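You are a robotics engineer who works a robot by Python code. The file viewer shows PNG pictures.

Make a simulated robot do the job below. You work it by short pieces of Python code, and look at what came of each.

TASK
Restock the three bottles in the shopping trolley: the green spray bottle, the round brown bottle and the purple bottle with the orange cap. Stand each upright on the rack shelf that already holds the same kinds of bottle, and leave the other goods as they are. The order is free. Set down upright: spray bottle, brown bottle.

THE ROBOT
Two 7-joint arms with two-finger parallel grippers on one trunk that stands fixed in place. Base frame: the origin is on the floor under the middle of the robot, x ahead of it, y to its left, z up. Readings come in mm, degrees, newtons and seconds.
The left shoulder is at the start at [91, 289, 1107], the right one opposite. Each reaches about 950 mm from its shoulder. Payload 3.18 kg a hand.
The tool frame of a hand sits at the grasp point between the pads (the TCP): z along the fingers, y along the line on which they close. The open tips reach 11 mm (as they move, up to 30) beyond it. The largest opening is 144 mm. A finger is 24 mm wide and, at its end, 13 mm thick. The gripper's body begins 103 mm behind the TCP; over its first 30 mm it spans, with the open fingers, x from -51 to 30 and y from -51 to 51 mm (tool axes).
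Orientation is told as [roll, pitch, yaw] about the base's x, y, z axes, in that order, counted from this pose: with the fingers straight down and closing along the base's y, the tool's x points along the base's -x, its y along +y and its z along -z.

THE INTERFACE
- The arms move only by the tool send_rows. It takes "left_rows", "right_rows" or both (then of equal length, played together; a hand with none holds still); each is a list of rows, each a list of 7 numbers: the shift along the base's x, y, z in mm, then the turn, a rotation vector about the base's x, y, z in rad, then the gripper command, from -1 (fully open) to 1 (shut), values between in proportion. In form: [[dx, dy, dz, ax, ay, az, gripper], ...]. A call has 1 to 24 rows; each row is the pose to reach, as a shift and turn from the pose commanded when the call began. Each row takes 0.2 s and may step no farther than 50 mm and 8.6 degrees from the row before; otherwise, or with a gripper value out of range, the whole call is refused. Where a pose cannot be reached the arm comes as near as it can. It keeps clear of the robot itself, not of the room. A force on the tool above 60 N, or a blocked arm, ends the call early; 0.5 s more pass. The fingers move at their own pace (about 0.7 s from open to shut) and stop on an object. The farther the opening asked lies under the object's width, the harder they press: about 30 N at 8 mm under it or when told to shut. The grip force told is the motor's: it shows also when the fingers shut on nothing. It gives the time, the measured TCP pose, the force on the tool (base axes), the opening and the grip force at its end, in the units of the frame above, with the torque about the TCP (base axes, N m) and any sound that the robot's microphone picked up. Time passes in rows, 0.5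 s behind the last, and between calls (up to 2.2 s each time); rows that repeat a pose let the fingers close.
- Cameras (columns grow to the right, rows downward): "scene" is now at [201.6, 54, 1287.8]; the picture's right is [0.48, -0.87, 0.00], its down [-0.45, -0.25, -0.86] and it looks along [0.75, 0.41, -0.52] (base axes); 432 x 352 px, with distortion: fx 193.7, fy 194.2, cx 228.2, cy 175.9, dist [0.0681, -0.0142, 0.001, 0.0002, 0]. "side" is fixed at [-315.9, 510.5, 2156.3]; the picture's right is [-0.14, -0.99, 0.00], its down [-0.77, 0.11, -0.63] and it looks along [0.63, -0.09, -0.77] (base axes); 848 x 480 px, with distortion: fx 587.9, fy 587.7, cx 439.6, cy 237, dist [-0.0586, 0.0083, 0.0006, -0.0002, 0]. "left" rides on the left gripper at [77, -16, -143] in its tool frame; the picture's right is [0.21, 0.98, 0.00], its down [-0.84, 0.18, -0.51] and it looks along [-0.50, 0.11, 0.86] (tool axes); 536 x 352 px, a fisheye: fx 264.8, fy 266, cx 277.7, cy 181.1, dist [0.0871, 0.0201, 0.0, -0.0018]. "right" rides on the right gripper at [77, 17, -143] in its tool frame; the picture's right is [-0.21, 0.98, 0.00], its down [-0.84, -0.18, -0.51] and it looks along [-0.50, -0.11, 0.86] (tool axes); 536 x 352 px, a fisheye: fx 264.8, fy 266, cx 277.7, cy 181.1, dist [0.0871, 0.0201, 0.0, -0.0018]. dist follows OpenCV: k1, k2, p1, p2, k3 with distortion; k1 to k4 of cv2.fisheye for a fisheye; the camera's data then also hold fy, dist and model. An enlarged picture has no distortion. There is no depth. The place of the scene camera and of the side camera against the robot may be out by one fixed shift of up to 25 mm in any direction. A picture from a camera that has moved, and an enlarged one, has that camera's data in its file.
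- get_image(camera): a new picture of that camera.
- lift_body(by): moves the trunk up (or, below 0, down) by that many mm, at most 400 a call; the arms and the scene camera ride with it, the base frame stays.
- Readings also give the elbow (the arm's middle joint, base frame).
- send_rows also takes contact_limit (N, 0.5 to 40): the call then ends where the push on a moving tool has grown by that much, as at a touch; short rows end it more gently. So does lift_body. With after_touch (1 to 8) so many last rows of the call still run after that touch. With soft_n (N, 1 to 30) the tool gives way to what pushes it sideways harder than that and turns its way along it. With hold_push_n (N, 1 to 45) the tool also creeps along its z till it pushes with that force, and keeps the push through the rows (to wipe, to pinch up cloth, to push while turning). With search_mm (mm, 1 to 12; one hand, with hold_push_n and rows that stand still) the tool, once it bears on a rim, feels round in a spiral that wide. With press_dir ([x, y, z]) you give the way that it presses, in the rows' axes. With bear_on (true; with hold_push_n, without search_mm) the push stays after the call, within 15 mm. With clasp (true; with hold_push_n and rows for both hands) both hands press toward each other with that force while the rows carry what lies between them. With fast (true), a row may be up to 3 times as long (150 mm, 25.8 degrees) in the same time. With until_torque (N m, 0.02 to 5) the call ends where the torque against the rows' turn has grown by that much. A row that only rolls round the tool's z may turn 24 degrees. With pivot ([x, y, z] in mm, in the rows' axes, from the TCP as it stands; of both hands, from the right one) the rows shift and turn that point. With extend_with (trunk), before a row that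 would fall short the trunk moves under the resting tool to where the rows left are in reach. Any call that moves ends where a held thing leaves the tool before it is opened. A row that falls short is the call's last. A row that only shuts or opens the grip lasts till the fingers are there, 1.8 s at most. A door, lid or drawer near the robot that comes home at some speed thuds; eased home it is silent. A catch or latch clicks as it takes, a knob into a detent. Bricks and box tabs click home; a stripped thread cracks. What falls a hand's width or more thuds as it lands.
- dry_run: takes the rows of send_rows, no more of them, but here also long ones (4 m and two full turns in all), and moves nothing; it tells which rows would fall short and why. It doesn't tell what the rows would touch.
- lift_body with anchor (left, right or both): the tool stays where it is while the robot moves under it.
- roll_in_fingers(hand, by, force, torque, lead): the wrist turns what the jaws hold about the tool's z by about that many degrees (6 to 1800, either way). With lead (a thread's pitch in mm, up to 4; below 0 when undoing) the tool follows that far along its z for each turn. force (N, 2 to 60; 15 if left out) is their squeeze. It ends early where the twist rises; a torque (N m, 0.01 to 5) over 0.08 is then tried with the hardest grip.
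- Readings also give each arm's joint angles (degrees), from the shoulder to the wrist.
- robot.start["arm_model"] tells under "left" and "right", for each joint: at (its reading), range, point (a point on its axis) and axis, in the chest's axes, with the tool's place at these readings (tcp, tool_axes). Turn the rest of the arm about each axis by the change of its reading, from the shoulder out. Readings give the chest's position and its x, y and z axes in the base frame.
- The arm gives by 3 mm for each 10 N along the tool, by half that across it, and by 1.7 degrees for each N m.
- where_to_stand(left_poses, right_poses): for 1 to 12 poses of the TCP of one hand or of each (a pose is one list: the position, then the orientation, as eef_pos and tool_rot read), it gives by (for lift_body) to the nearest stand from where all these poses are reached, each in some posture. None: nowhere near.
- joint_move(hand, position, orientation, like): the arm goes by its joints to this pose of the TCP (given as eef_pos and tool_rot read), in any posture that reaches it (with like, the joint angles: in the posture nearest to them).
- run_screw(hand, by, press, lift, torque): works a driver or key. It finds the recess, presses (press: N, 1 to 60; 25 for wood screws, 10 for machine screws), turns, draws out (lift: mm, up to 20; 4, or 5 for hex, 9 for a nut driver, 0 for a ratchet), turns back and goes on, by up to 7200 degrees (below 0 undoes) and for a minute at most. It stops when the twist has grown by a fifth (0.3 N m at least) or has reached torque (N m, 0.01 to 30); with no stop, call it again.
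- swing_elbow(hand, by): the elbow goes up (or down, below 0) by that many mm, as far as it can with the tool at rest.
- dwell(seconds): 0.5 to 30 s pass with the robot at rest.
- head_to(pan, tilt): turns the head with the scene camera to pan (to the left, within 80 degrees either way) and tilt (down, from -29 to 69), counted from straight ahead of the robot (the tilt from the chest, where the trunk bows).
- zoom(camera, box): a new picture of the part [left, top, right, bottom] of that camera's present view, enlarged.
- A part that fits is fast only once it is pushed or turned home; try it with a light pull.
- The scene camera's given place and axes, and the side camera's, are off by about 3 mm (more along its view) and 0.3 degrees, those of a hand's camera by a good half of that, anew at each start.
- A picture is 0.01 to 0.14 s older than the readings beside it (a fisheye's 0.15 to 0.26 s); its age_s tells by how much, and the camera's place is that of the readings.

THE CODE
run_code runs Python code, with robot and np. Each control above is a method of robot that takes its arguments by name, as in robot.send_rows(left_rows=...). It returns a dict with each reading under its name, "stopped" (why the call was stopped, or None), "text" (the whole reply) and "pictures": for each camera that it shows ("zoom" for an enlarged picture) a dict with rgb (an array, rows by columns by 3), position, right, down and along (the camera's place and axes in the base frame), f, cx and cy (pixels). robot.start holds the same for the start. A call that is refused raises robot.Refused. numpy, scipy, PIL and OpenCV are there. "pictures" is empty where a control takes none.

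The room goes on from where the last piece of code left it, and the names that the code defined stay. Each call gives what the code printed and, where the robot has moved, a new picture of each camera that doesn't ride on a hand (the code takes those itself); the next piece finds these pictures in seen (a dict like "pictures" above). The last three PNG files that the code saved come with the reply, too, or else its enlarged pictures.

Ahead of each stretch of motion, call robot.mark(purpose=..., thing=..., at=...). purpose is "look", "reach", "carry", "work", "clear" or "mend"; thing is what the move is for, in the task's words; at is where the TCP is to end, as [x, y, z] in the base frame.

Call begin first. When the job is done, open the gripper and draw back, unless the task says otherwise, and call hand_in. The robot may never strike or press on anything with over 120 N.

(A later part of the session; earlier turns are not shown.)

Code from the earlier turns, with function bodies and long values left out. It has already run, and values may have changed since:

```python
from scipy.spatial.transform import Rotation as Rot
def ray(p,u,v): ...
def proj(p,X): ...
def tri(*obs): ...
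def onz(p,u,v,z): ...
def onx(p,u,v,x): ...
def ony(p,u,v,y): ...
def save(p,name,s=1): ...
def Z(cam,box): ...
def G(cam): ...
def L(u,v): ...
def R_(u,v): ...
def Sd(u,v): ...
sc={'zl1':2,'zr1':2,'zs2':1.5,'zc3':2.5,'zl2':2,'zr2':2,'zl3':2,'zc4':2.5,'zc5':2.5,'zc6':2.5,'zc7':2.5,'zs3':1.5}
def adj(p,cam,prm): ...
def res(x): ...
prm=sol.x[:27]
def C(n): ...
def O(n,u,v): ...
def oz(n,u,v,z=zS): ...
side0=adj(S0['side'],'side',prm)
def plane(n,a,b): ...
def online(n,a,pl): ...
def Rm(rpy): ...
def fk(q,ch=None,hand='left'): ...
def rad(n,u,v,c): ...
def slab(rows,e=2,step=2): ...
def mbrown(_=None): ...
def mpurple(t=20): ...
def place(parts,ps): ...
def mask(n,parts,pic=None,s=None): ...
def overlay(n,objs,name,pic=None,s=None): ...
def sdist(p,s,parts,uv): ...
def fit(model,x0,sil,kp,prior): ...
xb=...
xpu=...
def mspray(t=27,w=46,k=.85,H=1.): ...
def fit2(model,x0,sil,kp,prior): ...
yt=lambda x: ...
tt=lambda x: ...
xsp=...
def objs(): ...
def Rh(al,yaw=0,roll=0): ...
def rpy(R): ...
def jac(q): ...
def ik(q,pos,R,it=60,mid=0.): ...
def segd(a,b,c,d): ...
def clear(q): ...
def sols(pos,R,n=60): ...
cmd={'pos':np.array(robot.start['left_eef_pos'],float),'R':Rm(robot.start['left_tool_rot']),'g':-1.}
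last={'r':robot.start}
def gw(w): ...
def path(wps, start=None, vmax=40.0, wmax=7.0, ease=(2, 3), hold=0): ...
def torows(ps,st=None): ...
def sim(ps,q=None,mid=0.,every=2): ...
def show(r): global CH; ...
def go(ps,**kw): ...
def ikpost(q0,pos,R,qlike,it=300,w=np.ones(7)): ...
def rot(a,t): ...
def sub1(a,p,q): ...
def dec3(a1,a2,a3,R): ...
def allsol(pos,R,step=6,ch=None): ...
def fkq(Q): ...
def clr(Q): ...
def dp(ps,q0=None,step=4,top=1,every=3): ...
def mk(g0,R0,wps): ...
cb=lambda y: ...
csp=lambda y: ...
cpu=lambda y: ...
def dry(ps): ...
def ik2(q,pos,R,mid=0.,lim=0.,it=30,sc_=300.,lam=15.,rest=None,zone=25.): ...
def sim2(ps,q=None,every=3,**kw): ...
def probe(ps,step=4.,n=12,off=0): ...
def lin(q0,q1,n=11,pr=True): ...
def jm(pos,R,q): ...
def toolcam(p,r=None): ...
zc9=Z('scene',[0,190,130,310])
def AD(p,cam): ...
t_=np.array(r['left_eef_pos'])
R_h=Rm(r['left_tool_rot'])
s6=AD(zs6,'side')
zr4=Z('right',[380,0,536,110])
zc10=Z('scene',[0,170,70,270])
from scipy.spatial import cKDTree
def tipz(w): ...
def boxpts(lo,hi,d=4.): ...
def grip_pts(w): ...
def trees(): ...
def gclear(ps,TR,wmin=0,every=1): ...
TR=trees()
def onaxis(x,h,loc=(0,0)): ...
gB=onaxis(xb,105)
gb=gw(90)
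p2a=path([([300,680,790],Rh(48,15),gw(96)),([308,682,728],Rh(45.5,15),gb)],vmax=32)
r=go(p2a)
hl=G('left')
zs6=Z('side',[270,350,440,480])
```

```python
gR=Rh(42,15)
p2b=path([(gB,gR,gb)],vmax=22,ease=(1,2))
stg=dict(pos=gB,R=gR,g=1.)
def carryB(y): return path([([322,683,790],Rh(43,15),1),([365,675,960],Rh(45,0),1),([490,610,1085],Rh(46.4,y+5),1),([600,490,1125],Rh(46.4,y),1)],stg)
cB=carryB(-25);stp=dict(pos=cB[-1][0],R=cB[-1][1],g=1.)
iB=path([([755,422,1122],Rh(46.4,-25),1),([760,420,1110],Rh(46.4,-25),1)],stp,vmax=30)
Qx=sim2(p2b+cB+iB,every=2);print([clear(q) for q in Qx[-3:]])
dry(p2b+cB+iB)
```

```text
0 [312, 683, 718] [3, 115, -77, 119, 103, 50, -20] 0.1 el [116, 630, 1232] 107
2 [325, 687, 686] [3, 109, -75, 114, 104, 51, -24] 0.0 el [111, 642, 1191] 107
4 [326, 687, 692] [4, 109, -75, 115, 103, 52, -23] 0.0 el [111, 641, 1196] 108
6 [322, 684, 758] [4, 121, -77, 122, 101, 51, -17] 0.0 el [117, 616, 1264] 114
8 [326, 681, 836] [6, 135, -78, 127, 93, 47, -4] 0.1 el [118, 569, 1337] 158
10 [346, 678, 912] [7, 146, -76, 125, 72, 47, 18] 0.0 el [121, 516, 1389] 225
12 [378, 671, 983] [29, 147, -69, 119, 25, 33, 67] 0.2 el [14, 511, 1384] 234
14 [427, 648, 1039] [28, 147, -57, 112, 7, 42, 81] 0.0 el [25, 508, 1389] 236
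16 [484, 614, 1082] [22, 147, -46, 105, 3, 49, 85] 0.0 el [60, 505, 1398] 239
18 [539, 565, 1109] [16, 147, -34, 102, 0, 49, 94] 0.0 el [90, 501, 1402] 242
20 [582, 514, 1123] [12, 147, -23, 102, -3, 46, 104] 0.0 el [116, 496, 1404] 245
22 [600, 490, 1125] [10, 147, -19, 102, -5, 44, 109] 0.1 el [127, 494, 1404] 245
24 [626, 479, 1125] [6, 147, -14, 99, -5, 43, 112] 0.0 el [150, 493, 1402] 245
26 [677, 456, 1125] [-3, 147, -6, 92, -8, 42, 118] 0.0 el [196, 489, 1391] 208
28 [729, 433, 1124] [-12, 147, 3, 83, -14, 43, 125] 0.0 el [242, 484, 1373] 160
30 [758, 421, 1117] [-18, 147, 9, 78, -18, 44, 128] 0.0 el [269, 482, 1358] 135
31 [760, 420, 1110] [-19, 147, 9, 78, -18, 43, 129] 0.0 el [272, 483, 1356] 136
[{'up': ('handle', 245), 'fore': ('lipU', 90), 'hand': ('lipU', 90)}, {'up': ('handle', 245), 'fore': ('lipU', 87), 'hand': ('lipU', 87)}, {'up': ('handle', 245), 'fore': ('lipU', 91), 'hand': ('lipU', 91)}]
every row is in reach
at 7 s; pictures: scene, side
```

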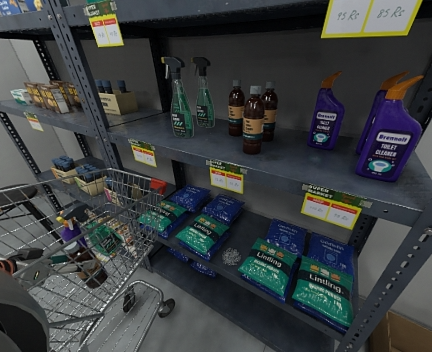

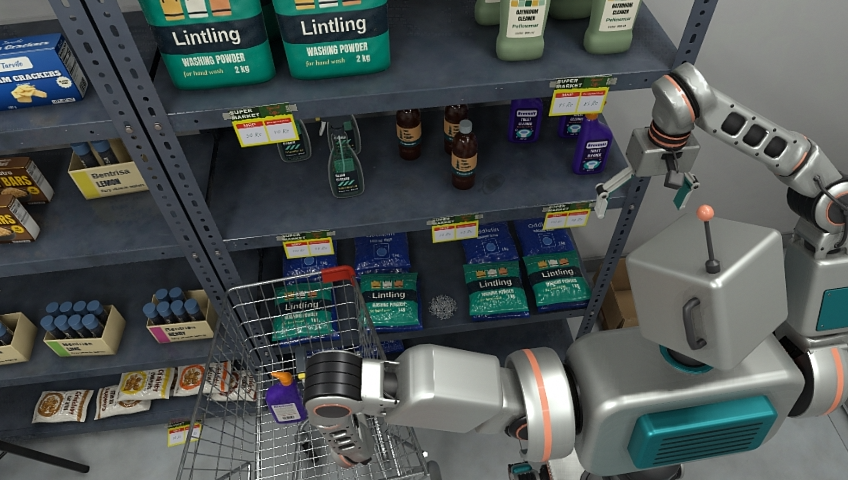

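```python
r=go(p2b+[(gB,gR,gw(74)),(gB,gR,gw(62)),(gB,gR,gw(48))])
hl=G('left');overlay(None,objs(),'a.png',hl,2)
```

```text
{'stopped': None, 'time': 9.8, 'left_eef_pos': [327.2, 688.5, 678.9], 'left_tool_rot': [-0.1, -47.9, 14.9], 'left_wrist_force': [0.3, 0.6, 0.3], 'left_moment': [-0.01, -0.04, 0.01], 'left_finger_gap': 62.2, 'left_gripper_force': 29.9, 'left_joint angles': [3.3, 107.2, -75.0, 112.9, 103.4, 51.9, -24.4], 'left_elbow': [108.5, 644.7, 1184.4], 'chest position': [71.0, -0.8, 1109.1]}
["left joints allow a turn about the tool's z of: [150.0, -200.0]"] {'up': ('rimR', 187), 'fore': ('flapmid', 76), 'hand': ('flapmid', 76)}
at 10 s; pictures: scene, side, a.png
```

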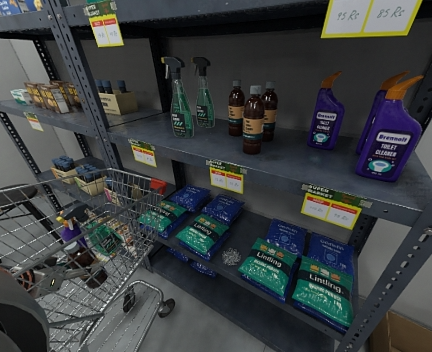

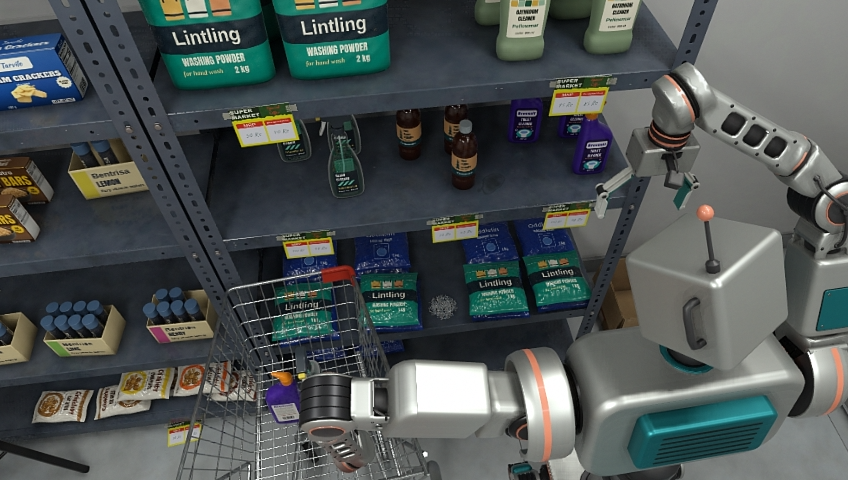

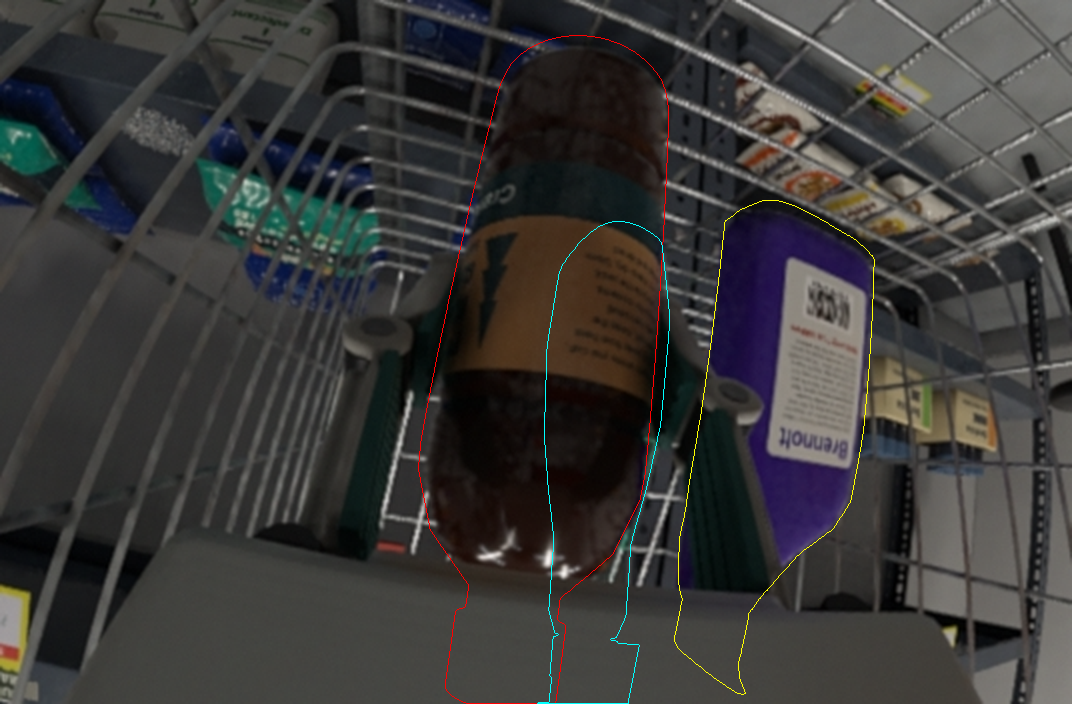

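```python
g_=gw(48)
robot.mark(purpose='carry',thing='round brown bottle',at=[760,420,1110])
cB=path([([322,683,790],Rh(43,15),g_),([365,675,960],Rh(45,0),g_),([490,610,1085],Rh(46.4,-20),g_),([600,490,1128],Rh(46.4,-25),g_)])
r=go(cB)
hl=G('left');save(hl,'a.png',2)
sc_now=G('scene');uv=proj(AD(sc_now,'scene'),cmd['pos'])[0];print(uv)
zb1=Z('scene',[int(uv[0]-60),int(uv[1]-65),int(uv[0]+60),int(uv[1]+55)]);save(zb1,'b.png',2.5)
uv=proj(side0,cmd['pos'])[0];zb2=Z('side',[int(uv[0]-70),int(uv[1]-55),int(uv[0]+70),int(uv[1]+55)]);save(zb2,'c.png',1.5)
```

```text
{'stopped': None, 'time': 14.2, 'left_eef_pos': [602.8, 491.7, 1127.2], 'left_tool_rot': [-0.2, -43.3, -25.1], 'left_wrist_force': [-0.2, -0.3, -4.3], 'left_moment': [-0.01, 0.05, 0.02], 'left_finger_gap': 62.2, 'left_gripper_force': 29.6, 'left_joint angles': [13.4, 136.4, -10.7, 101.4, -29.2, 45.4, 127.8], 'left_elbow': [115.0, 542.5, 1366.0], 'chest position': [70.9, -0.6, 1109.5]}
["left joints allow a turn about the tool's z of: [320.0, -60.0]"] {'up': ('handle', 238), 'fore': ('lipU', 222), 'hand': ('lipU', 199)}
[167.47094316 120.65443573]
at 14 s; pictures: scene, side, a.png, b.png, c.png
```

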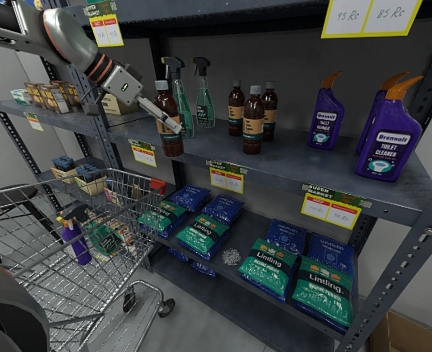

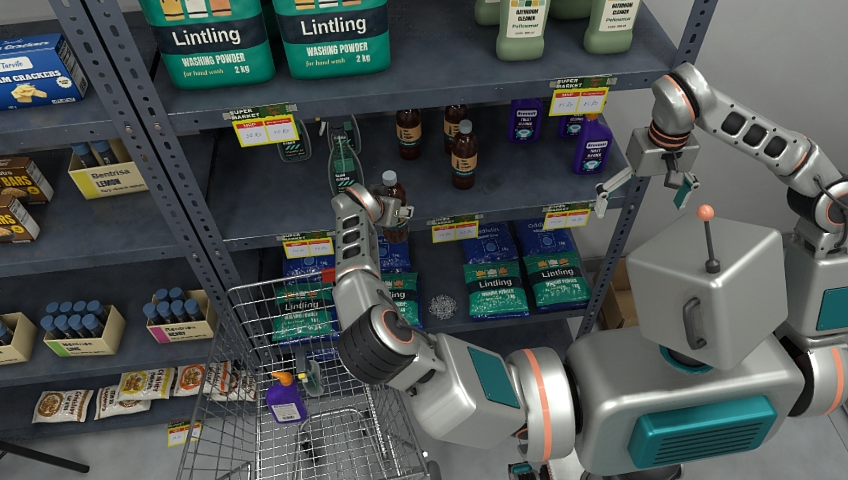

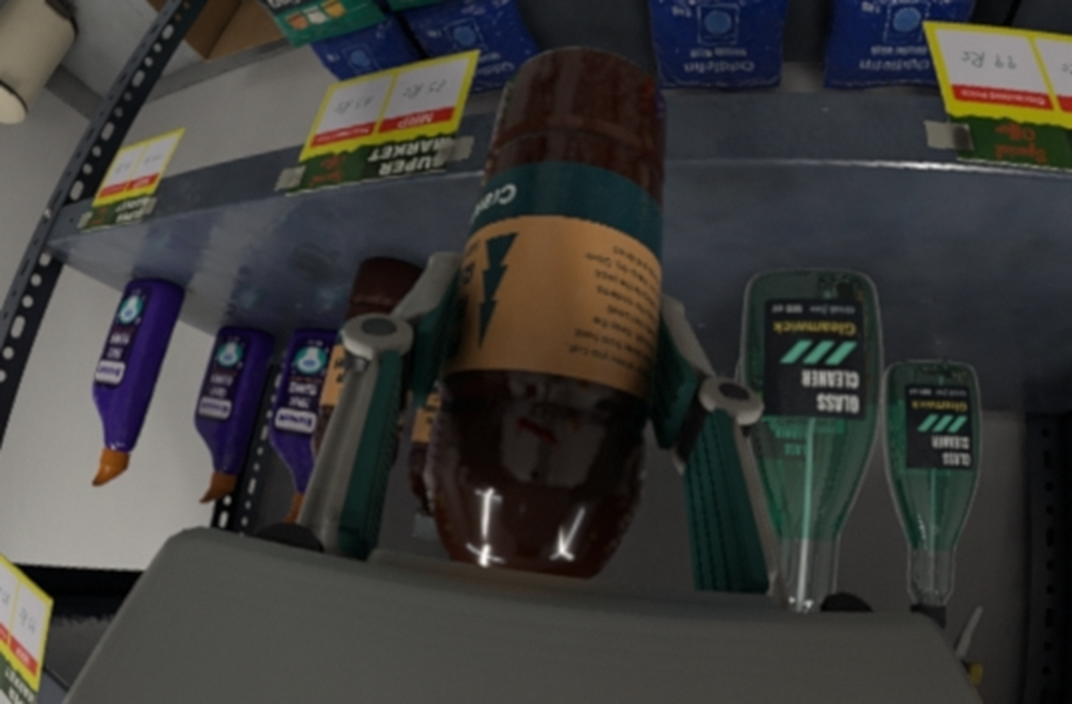

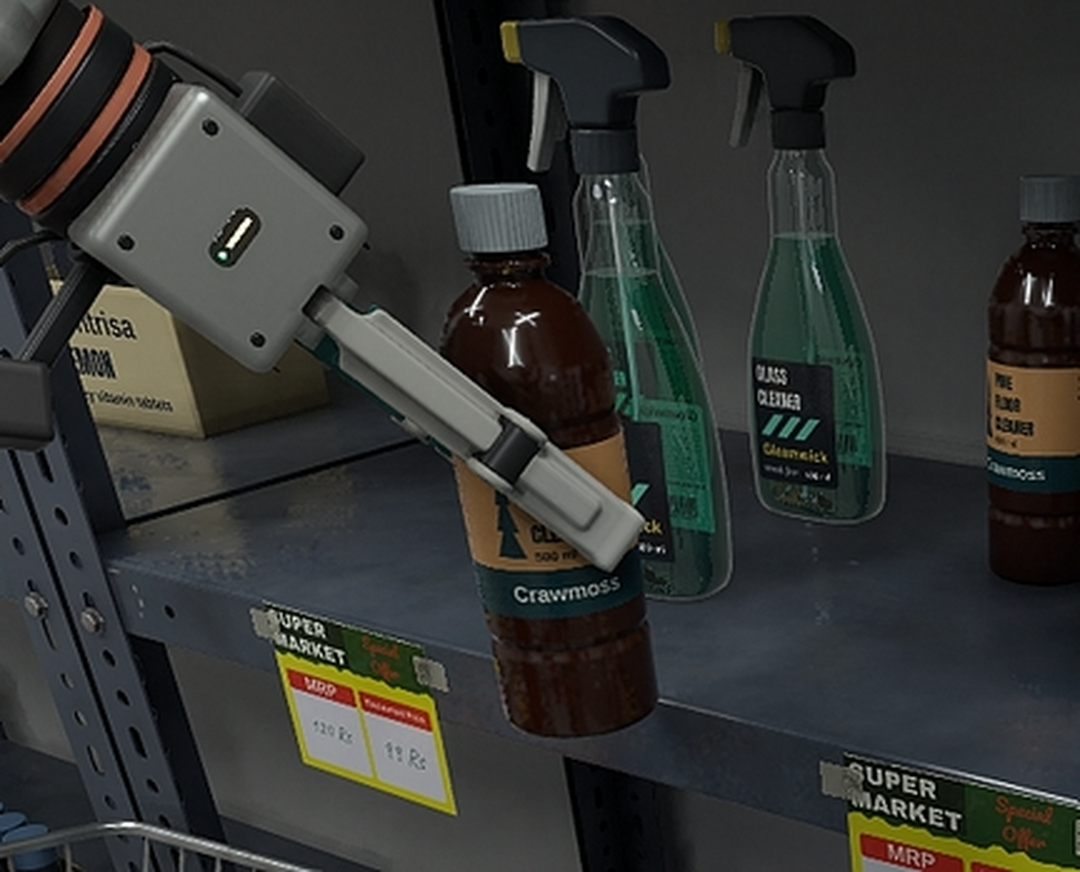

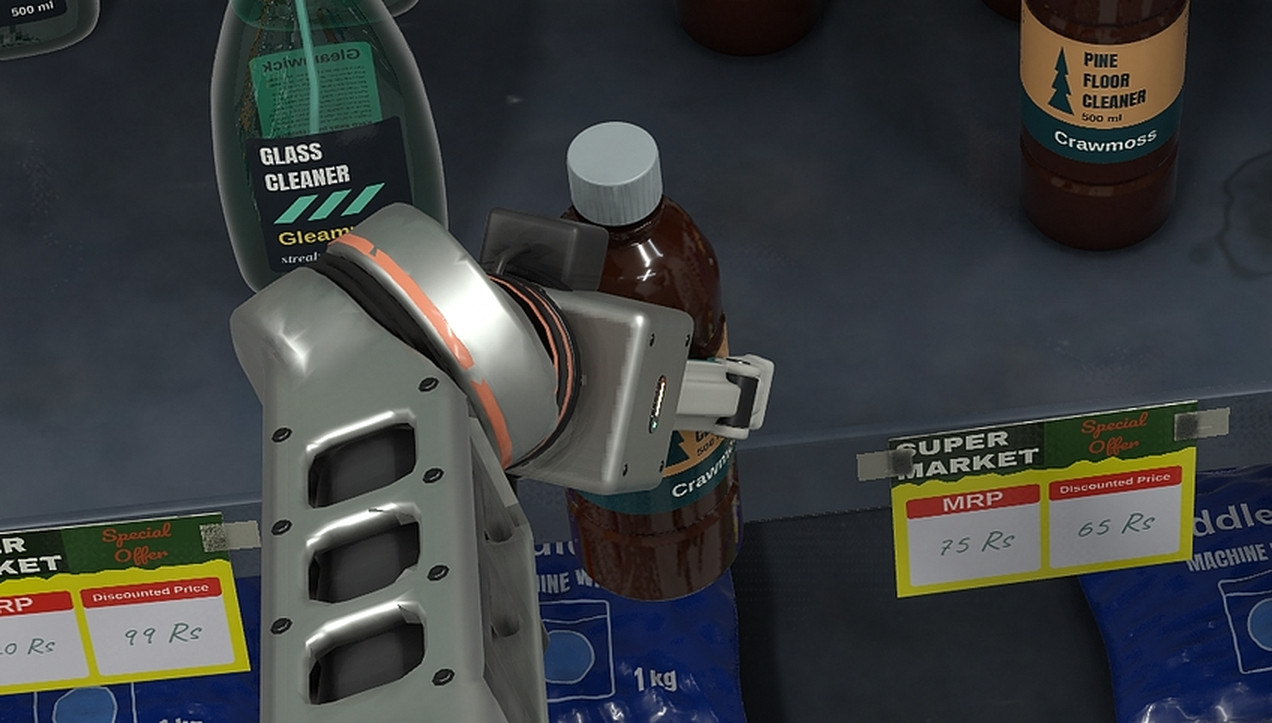

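```python
PIC={}
def reg(n,p,cam,s):
    PIC[n]=AD(p,cam) if cam!='left' else p; sc[n]=s
_C=C
def C(n): return PIC[n] if n in PIC else _C(n)
reg('b1',zb1,'scene',2.5);reg('b2',zb2,'side',1.5);reg('bh',hl,'left',2)
xh=fit(lambda a:mbrown(),np.array([603,492,1022,0,0,0.]),
 {'b1':[(450,195),(541,190),(443,335),(613,390),(630,480),(471,550),(493,670),(657,690),(580,737),(510,725)],'b2':[(568,155),(660,155),(720,280),(665,601),(582,560),(742,540)],'bh':[(585,46),(500,110),(664,100),(466,240),(661,260),(428,460),(647,460)]},
 [((0,0,207),'b2',613,154),((0,0,207),'b1',495,190)],np.array([50,50,50,10,10,.1]))
print(xh.round(1),onaxis(xh,105),last['r']['left_eef_pos'])
overlay('b1',[place(mbrown(),xh)],'a.png')
```

```text
[ 6.0220e+02  4.8840e+02  1.0223e+03 -1.2000e+00  5.0000e-01  0.0000e+00] [-1. -1.  2.  3. -1. -0. -2. -0.  4. -3.  1.  0.  3. -2.  0.  0.  5.  3.
  2. -1.  3.  2.  3.  1. -1. -0. -1. -0. -0.  0. -0.  0.  0.]
[ 6.0220e+02  4.8840e+02  1.0223e+03 -1.2000e+00  5.0000e-01  0.0000e+00] [ 603.20670996  490.4857495  1127.31073458] [602.8, 491.7, 1127.2]
at 14 s; pictures: a.png
```

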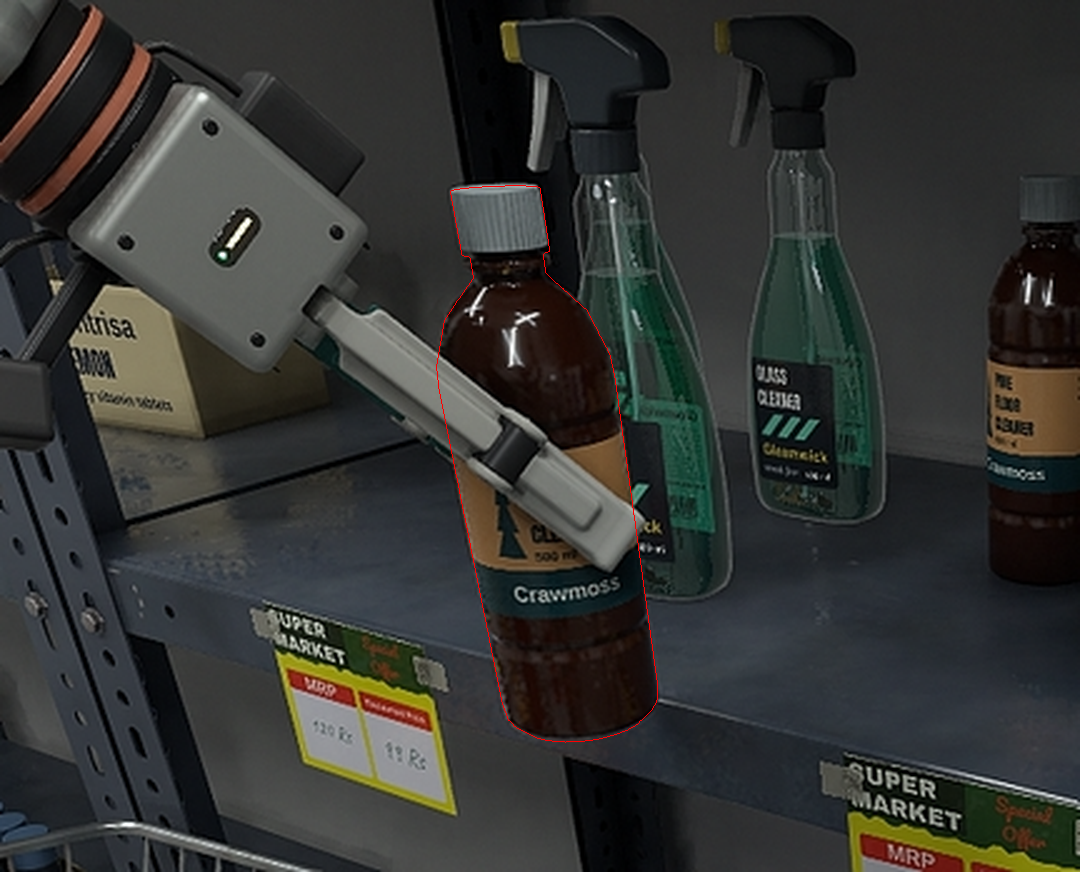

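```python
q=np.array(last['r']['left_joint angles']);t,T,pts,axs=fk(q)
zb3=Z('scene',[0,0,150,130]);reg('b3',zb3,'scene',2.5)
def disk(c,a,r,n=40):
    u=np.cross(a,[0,0,1]);u/=np.linalg.norm(u);v=np.cross(a,u);tt=np.linspace(0,2*np.pi,n,endpoint=False)[:,None];return c+r*(np.cos(tt)*u+np.sin(tt)*v)
print(axs[5].round(2),pts[5].round(0))
def wristmodel(q):
    t,T,pts,axs=fk(q);a=axs[5]*np.sign(axs[5]@T[:,2])
    return [[disk(pts[5]+a*s,a,44) for s in (15,30,48)],[disk(pts[5]+T[:,2]*s,T[:,2],34) for s in (40,60,85)]]
overlay('b3',[wristmodel(q)],'a.png');overlay('b2',[wristmodel(q)],'b.png')
RB=Rot.from_rotvec(np.radians([1.0,-.4,0])).as_matrix()@cmd['R']
iB=path([([740,430,1123],RB,g_),([760,421,1116],RB,g_)],vmax=34,ease=(2,3))
Qx=sim2(iB,every=2)
for q in Qx[-4:]:
    W=np.vstack([np.vstack(p) for p in wristmodel(q)]);print(np.hypot(W[:,0]-660,W[:,2]-1363).min().round(),W[:,2].max().round())
```

```text
[-0.54  0.84 -0.11] [ 444.  564. 1309.]
0 [610, 486, 1128] [12, 137, -9, 100, -29, 45, 128] 0.0 el [121, 541, 1368] 239
2 [659, 465, 1127] [1, 139, -1, 95, -27, 43, 130] 0.0 el [169, 527, 1370] 229
4 [717, 440, 1125] [-10, 143, 6, 86, -24, 43, 131] 0.0 el [227, 505, 1366] 173
6 [753, 424, 1119] [-17, 146, 10, 79, -23, 43, 131] 0.0 el [262, 490, 1357] 140
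7 [760, 421, 1116] [-19, 146, 11, 78, -23, 43, 131] 0.2 el [269, 487, 1355] 135
54.0 1354.0
37.0 1352.0
30.0 1348.0
29.0 1345.0
at 14 s; pictures: a.png, b.png
```

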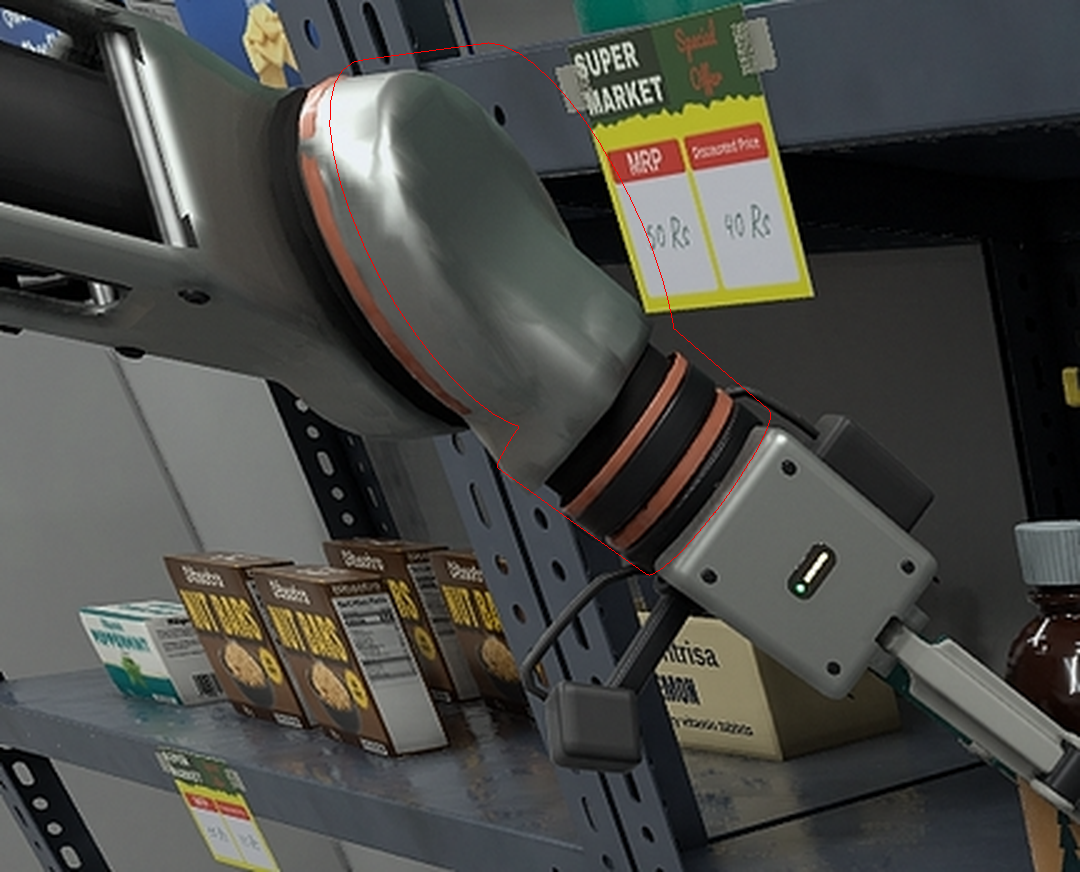

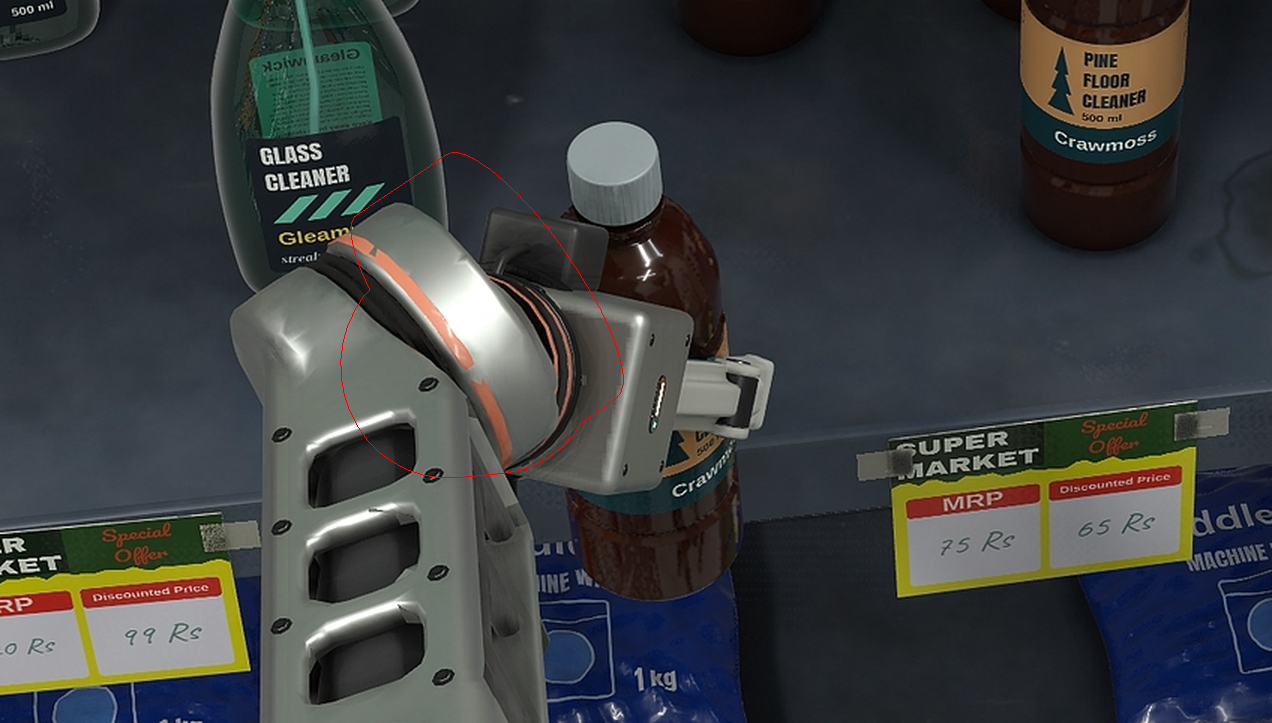

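```python
robot.mark(purpose='carry',thing='round brown bottle',at=[768,420,1110])
iB=path([([745,429,1123],RB,g_),([768,420,1116],RB,g_)],vmax=34,ease=(2,3))
r=go(iB)
p0=cmd['pos'].copy()
r=go([(p0+[0,0,-d],RB,g_) for d in (2.5,5,7,9,11)],contact_limit=4)
hl=G('left');save(hl,'a.png',2)
zb1=Z('scene',[165,55,295,175]);save(zb1,'b.png',2.5)
```

```text
{'stopped': None, 'time': 16.4, 'left_eef_pos': [766.3, 418.5, 1115.9], 'left_tool_rot': [1.4, -43.5, -25.7], 'left_wrist_force': [0.6, -0.1, -4.1], 'left_moment': [0.02, 0.01, 0.02], 'left_finger_gap': 62.2, 'left_gripper_force': 29.4, 'left_joint angles': [-22.0, 140.7, 21.1, 76.9, -38.8, 45.7, 140.8], 'left_elbow': [273.9, 510.4, 1332.7], 'chest position': [71.8, 1.3, 1110.1]}
["left joints allow a turn about the tool's z of: [320.0, -40.0]"] {'up': ('handle', 244), 'fore': ('lipU', 82), 'hand': ('lipU', 82)}
{'stopped': "stopped in row 5 (left hand): the force on the tool changed by as much as was asked; the commanded pose now lies on the row's line, as far along as the tool got", 'time': 18.0, 'left_eef_pos': [766.2, 418.7, 1109.4], 'left_tool_rot': [1.4, -43.6, -25.9], 'left_wrist_force': [0.3, -0.7, -1.0], 'left_moment': [-0.05, -0.01, -0.02], 'left_finger_gap': 62.2, 'left_gripper_force': 29.4, 'left_joint angles': [-22.2, 140.6, 20.9, 77.4, -38.5, 44.8, 140.9], 'left_elbow': [273.9, 510.9, 1330.7], 'chest position': [71.7, 1.3, 1110.0]}
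["left joints allow a turn about the tool's z of: [320.0, -40.0]", "stopped in row 5 (left hand): the force on the tool changed by as much as was asked; the commanded pose now lies on the row's line, as far along as the tool got"] {'up': ('handle', 244), 'fore': ('lipU', 87), 'hand': ('lipU', 87)}
at 18 s; pictures: scene, side, a.png, b.png
```

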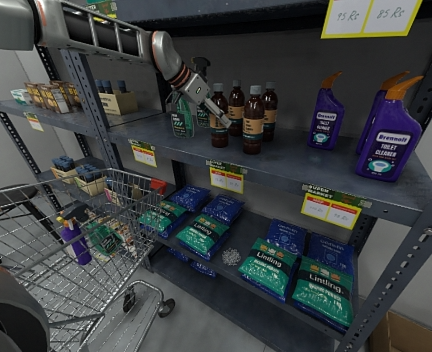

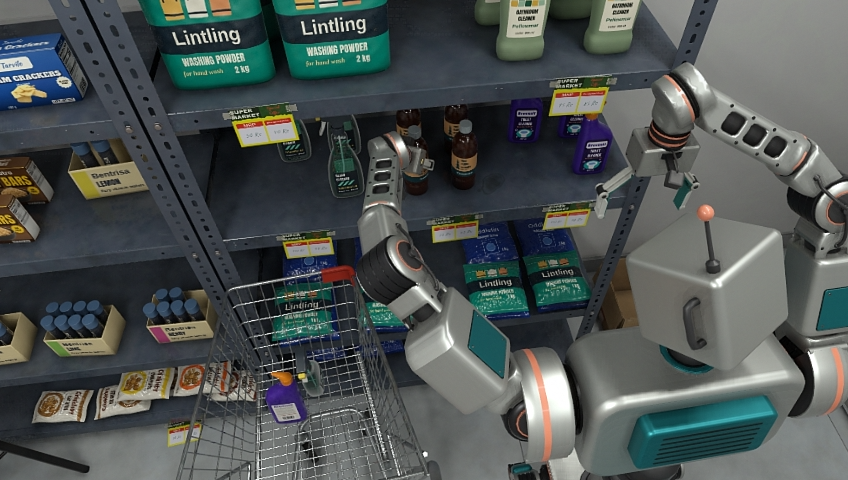

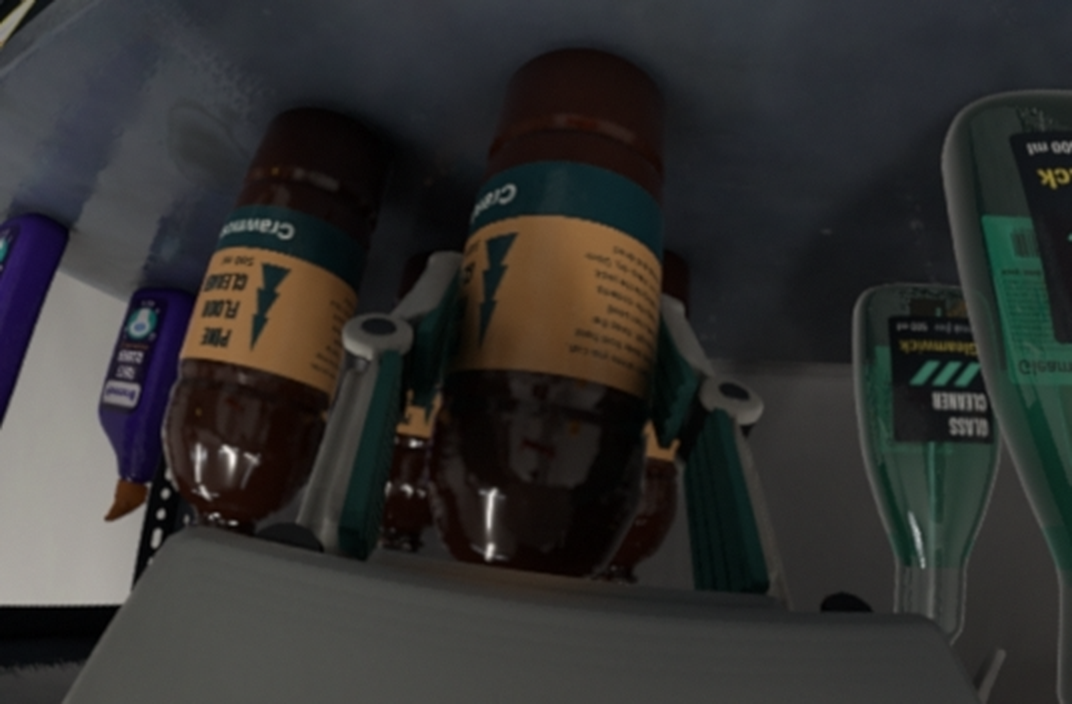

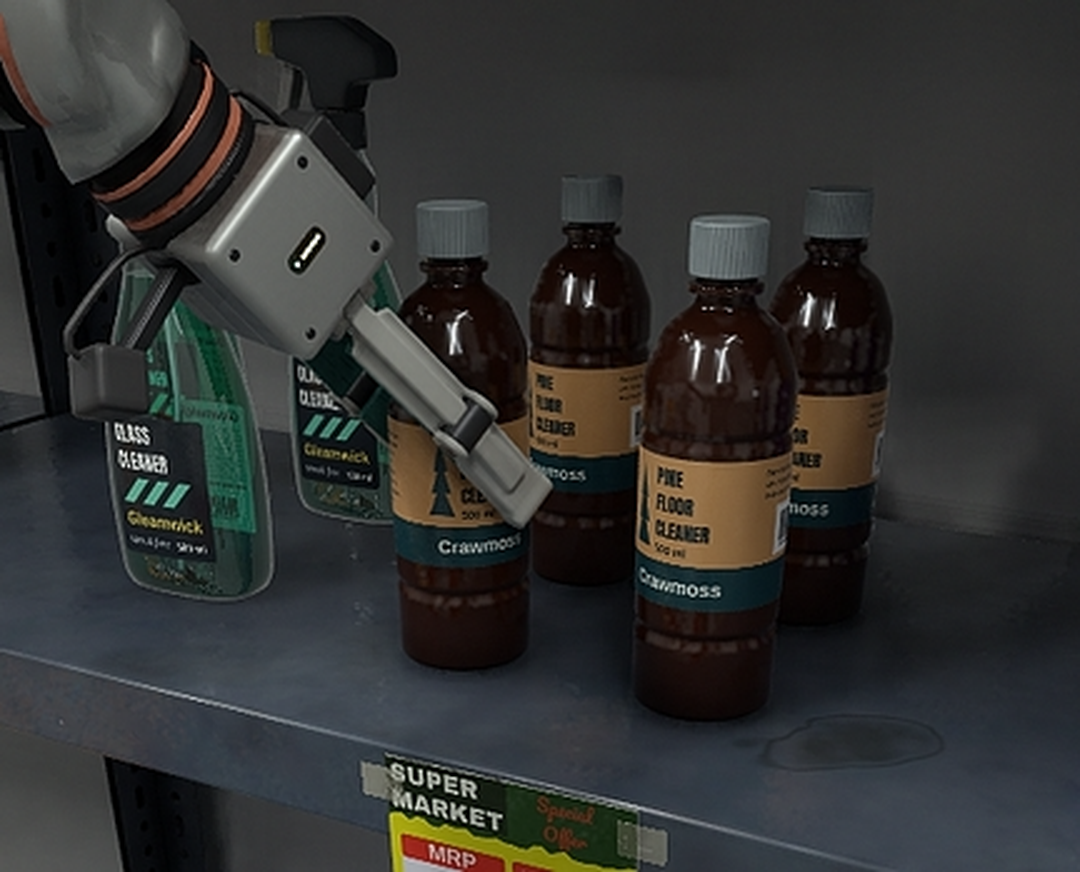

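```python
zs7=Z('side',[255,345,365,435]);reg('s7',zs7,'side',1.5);zc11=Z('scene',[45,195,125,285]);reg('c11',zc11,'scene',2.5)
overlay('s7',objs()[1:],'a.png');overlay('c11',objs()[1:],'b.png')
for yaw in (0,-15,-30):
  for nm,pos in (('pre',[610,100+160*np.tan(np.radians(-yaw)),1122]),('place',[770,100,1105])):
    print(nm,yaw)
    for q in allsol(np.array(pos,float),Rh(32,yaw),15):
        print('  ',q.round(0).astype(int).tolist(),fk(q)[2][3].round(0))
```

```text
pre 0
   [98, 21, -60, 123, 104, -153, 138] [ 441.  397. 1101.]
   [98, 21, -60, 123, 155, 153, -171] [ 441.  397. 1101.]
   [111, 26, -73, 123, 98, -133, 133] [ 425.  425. 1170.]
   [125, 29, -87, 123, 95, -116, 131] [ 398.  437. 1240.]
   [125, 29, -87, 123, -162, 116, -126] [ 398.  437. 1240.]
   [139, 28, -102, 123, 93, -99, 130] [ 362.  431. 1307.]
   [139, 28, -102, 123, -147, 99, -111] [ 362.  431. 1307.]
   [152, 23, -116, 123, 92, -83, 129] [ 319.  409. 1366.]
   [152, 23, -116, 123, -136, 83, -99] [ 319.  409. 1366.]
   [164, 17, -128, 123, 90, -67, 129] [ 272.  371. 1413.]
   [164, 17, -128, 123, -126, 67, -88] [ 272.  371. 1413.]
place 0
   [156, 4, -145, 95, 88, -42, 111] [ 325.  295. 1387.]
   [156, 4, -145, 95, -114, 42, -91] [ 325.  295. 1387.]
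   [70, -14, -16, 95, 29, -124, 57] [407. 191. 950.]
   [70, -14, -16, 95, 123, 124, 152] [407. 191. 950.]
   [74, -4, -26, 95, 43, -126, 70] [426. 248. 965.]
   [74, -4, -26, 95, 134, 126, 162] [426. 248. 965.]
   [80, 5, -37, 95, 54, -125, 81] [439. 301. 994.]
   [87, 12, -48, 95, 62, -120, 90] [ 445.  346. 1036.]
   [96, 19, -61, 95, 69, -112, 96] [ 445.  380. 1087.]
   [106, 22, -76, 95, 73, -103, 100] [ 437.  401. 1144.]
   [118, 24, -91, 95, 77, -92, 104] [ 423.  408. 1204.]
   [118, 24, -91, 95, -157, 92, -131] [ 423.  408. 1204.]
   [129, 22, -106, 95, 80, -80, 106] [ 403.  399. 1262.]
   [129, 22, -106, 95, -145, 80, -119] [ 403.  399. 1262.]
   [140, 18, -120, 95, 83, -68, 108] [ 379.  377. 1314.]
   [140, 18, -120, 95, -134, 68, -109] [ 379.  377. 1314.]
   [148, 12, -133, 95, 85, -55, 110] [ 353.  341. 1356.]
   [148, 12, -133, 95, -124, 55, -100] [ 353.  341. 1356.]
pre -15
   [73, 15, -27, 129, 101, -160, 106] [419. 368. 964.]
   [73, 15, -27, 129, 140, 160, 145] [419. 368. 964.]
   [81, 26, -37, 129, 94, -140, 102] [ 415.  431. 1011.]
   [91, 35, -50, 129, 91, -123, 101] [ 401.  481. 1071.]
   [105, 42, -66, 129, 89, -107, 101] [ 378.  514. 1139.]
   [105, 42, -66, 129, -159, 107, -147] [ 378.  514. 1139.]
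   [123, 45, -86, 129, 86, -91, 102] [ 348.  528. 1210.]
   [123, 45, -86, 129, -148, 91, -133] [ 348.  528. 1210.]
   [-57, 134, 94, 129, 86, -91, 102] [ 348.  528. 1210.]
   [-57, 134, 94, 129, -148, 91, -133] [ 348.  528. 1210.]
   [141, 44, -106, 129, 83, -76, 103] [ 313.  522. 1280.]
   [141, 44, -106, 129, -139, 76, -119] [ 313.  522. 1280.]
   [-39, 136, 74, 129, 83, -76, 103] [ 313.  522. 1280.]
   [-39, 136, 74, 129, -139, 76, -119] [ 313.  522. 1280.]
   [157, 39, -124, 129, 80, -61, 106] [ 275.  497. 1344.]
   [157, 39, -124, 129, -133, 61, -107] [ 275.  497. 1344.]
   [-23, 141, 56, 129, 80, -61, 106] [ 275.  497. 1344.]
   [-23, 141, 56, 129, -133, 61, -107] [ 275.  497. 1344.]
   [169, 30, -138, 129, 75, -46, 110] [ 237.  454. 1398.]
   [169, 30, -138, 129, -129, 46, -94] [ 237.  454. 1398.]
place -15
   [68, -22, -1, 97, 32, -120, 33] [392. 155. 948.]
   [68, -22, -1, 97, 130, 120, 130] [392. 155. 948.]
   [69, -11, -11, 97, 44, -121, 45] [410. 215. 944.]
   [69, -11, -11, 97, 140, 121, 142] [410. 215. 944.]
   [72, 0, -21, 97, 53, -119, 55] [424. 276. 956.]
   [72, 0, -21, 97, 153, 119, 155] [424. 276. 956.]
   [77, 9, -32, 97, 61, -114, 63] [433. 332. 983.]
   [84, 18, -44, 97, 66, -106, 70] [ 435.  381. 1023.]
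   [93, 25, -57, 97, 70, -96, 75] [ 432.  418. 1074.]
   [104, 29, -73, 97, 74, -86, 79] [ 423.  442. 1131.]
   [104, 29, -73, 97, -156, 86, -151] [ 423.  442. 1131.]
   [116, 31, -89, 97, 76, -74, 83] [ 408.  451. 1192.]
   [116, 31, -89, 97, -146, 74, -139] [ 408.  451. 1192.]
   [129, 30, -106, 97, 77, -62, 86] [ 389.  443. 1252.]
   [129, 30, -106, 97, -136, 62, -128] [ 389.  443. 1252.]
   [140, 25, -122, 97, 78, -50, 89] [ 367.  420. 1307.]
   [140, 25, -122, 97, -128, 50, -117] [ 367.  420. 1307.]
   [149, 18, -135, 97, 78, -37, 93] [ 344.  384. 1352.]
   [149, 18, -135, 97, -121, 37, -106] [ 344.  384. 1352.]
pre -30
   [66, 11, -5, 128, 112, -160, 82] [401. 357. 924.]
   [66, 11, -5, 128, 150, 161, 120] [401. 357. 924.]
   [68, 24, -13, 128, 103, -137, 73] [388. 431. 947.]
   [73, 36, -23, 128, 98, -118, 69] [369. 495. 986.]
   [73, 36, -23, 128, -161, 118, 170] [369. 495. 986.]
   [81, 47, -36, 128, 95, -101, 67] [ 344.  546. 1040.]
   [96, 57, -56, 128, 93, -84, 66] [ 314.  579. 1104.]
   [96, 57, -56, 128, -136, 84, -163] [ 314.  579. 1104.]
   [120, 61, -84, 128, 91, -68, 66] [ 283.  594. 1174.]
   [120, 61, -84, 128, -127, 68, -152] [ 283.  594. 1174.]
   [-60, 119, 96, 128, 91, -68, 66] [ 283.  594. 1174.]
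   [-60, 119, 96, 128, -127, 68, -152] [ 283.  594. 1174.]
   [146, 59, -114, 128, 88, -52, 66] [ 251.  587. 1245.]
   [146, 59, -114, 128, -119, 52, -142] [ 251.  587. 1245.]
   [-34, 121, 66, 128, 88, -52, 66] [ 251.  587. 1245.]
   [-34, 121, 66, 128, -119, 52, -142] [ 251.  587. 1245.]
   [164, 51, -137, 128, 85, -36, 67] [ 222.  561. 1313.]
   [164, 51, -137, 128, -114, 36, -131] [ 222.  561. 1313.]
   [-16, 129, 43, 128, 85, -36, 67] [ 222.  561. 1313.]
   [-16, 129, 43, 128, -114, 36, -131] [ 222.  561. 1313.]
   [-5, 139, 28, 128, 78, -21, 72] [ 197.  517. 1372.]
   [-5, 139, 28, 128, -112, 21, -118] [ 197.  517. 1372.]
place -30
   [70, -18, 5, 95, 50, -125, 24] [405. 178. 955.]
   [70, -18, 5, 95, 143, 125, 117] [405. 178. 955.]
   [70, -8, -6, 95, 59, -121, 33] [417. 239. 948.]
   [70, -8, -6, 95, 157, 121, 131] [417. 239. 948.]
   [72, 3, -16, 95, 66, -114, 40] [425. 299. 956.]
   [76, 13, -27, 95, 72, -105, 45] [428. 356. 980.]
   [83, 22, -40, 95, 76, -95, 49] [ 426.  406. 1017.]
   [91, 29, -54, 95, 79, -83, 52] [ 420.  444. 1065.]
   [102, 34, -70, 95, 81, -71, 54] [ 409.  469. 1121.]
   [102, 34, -70, 95, -138, 71, -165] [ 409.  469. 1121.]
   [115, 36, -88, 95, 84, -58, 56] [ 395.  479. 1180.]
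   [115, 36, -88, 95, -128, 58, -155] [ 395.  479. 1180.]
   [-65, 144, 92, 95, 84, -58, 56] [ 395.  479. 1180.]
   [-65, 144, 92, 95, -128, 58, -155] [ 395.  479. 1180.]
   [128, 35, -106, 95, 86, -46, 58] [ 378.  473. 1239.]
   [128, 35, -106, 95, -118, 46, -146] [ 378.  473. 1239.]
   [-52, 145, 74, 95, 86, -46, 58] [ 378.  473. 1240.]
   [-52, 145, 74, 95, -118, 46, -146] [ 378.  473. 1240.]
   [139, 30, -123, 95, 88, -32, 59] [ 360.  451. 1294.]
   [139, 30, -123, 95, -109, 32, -138] [ 360.  451. 1294.]
   [148, 23, -138, 95, 90, -19, 59] [ 341.  415. 1341.]
   [148, 23, -138, 95, -99, 19, -130] [ 341.  415. 1341.]
at 18 s; pictures: a.png, b.png
```

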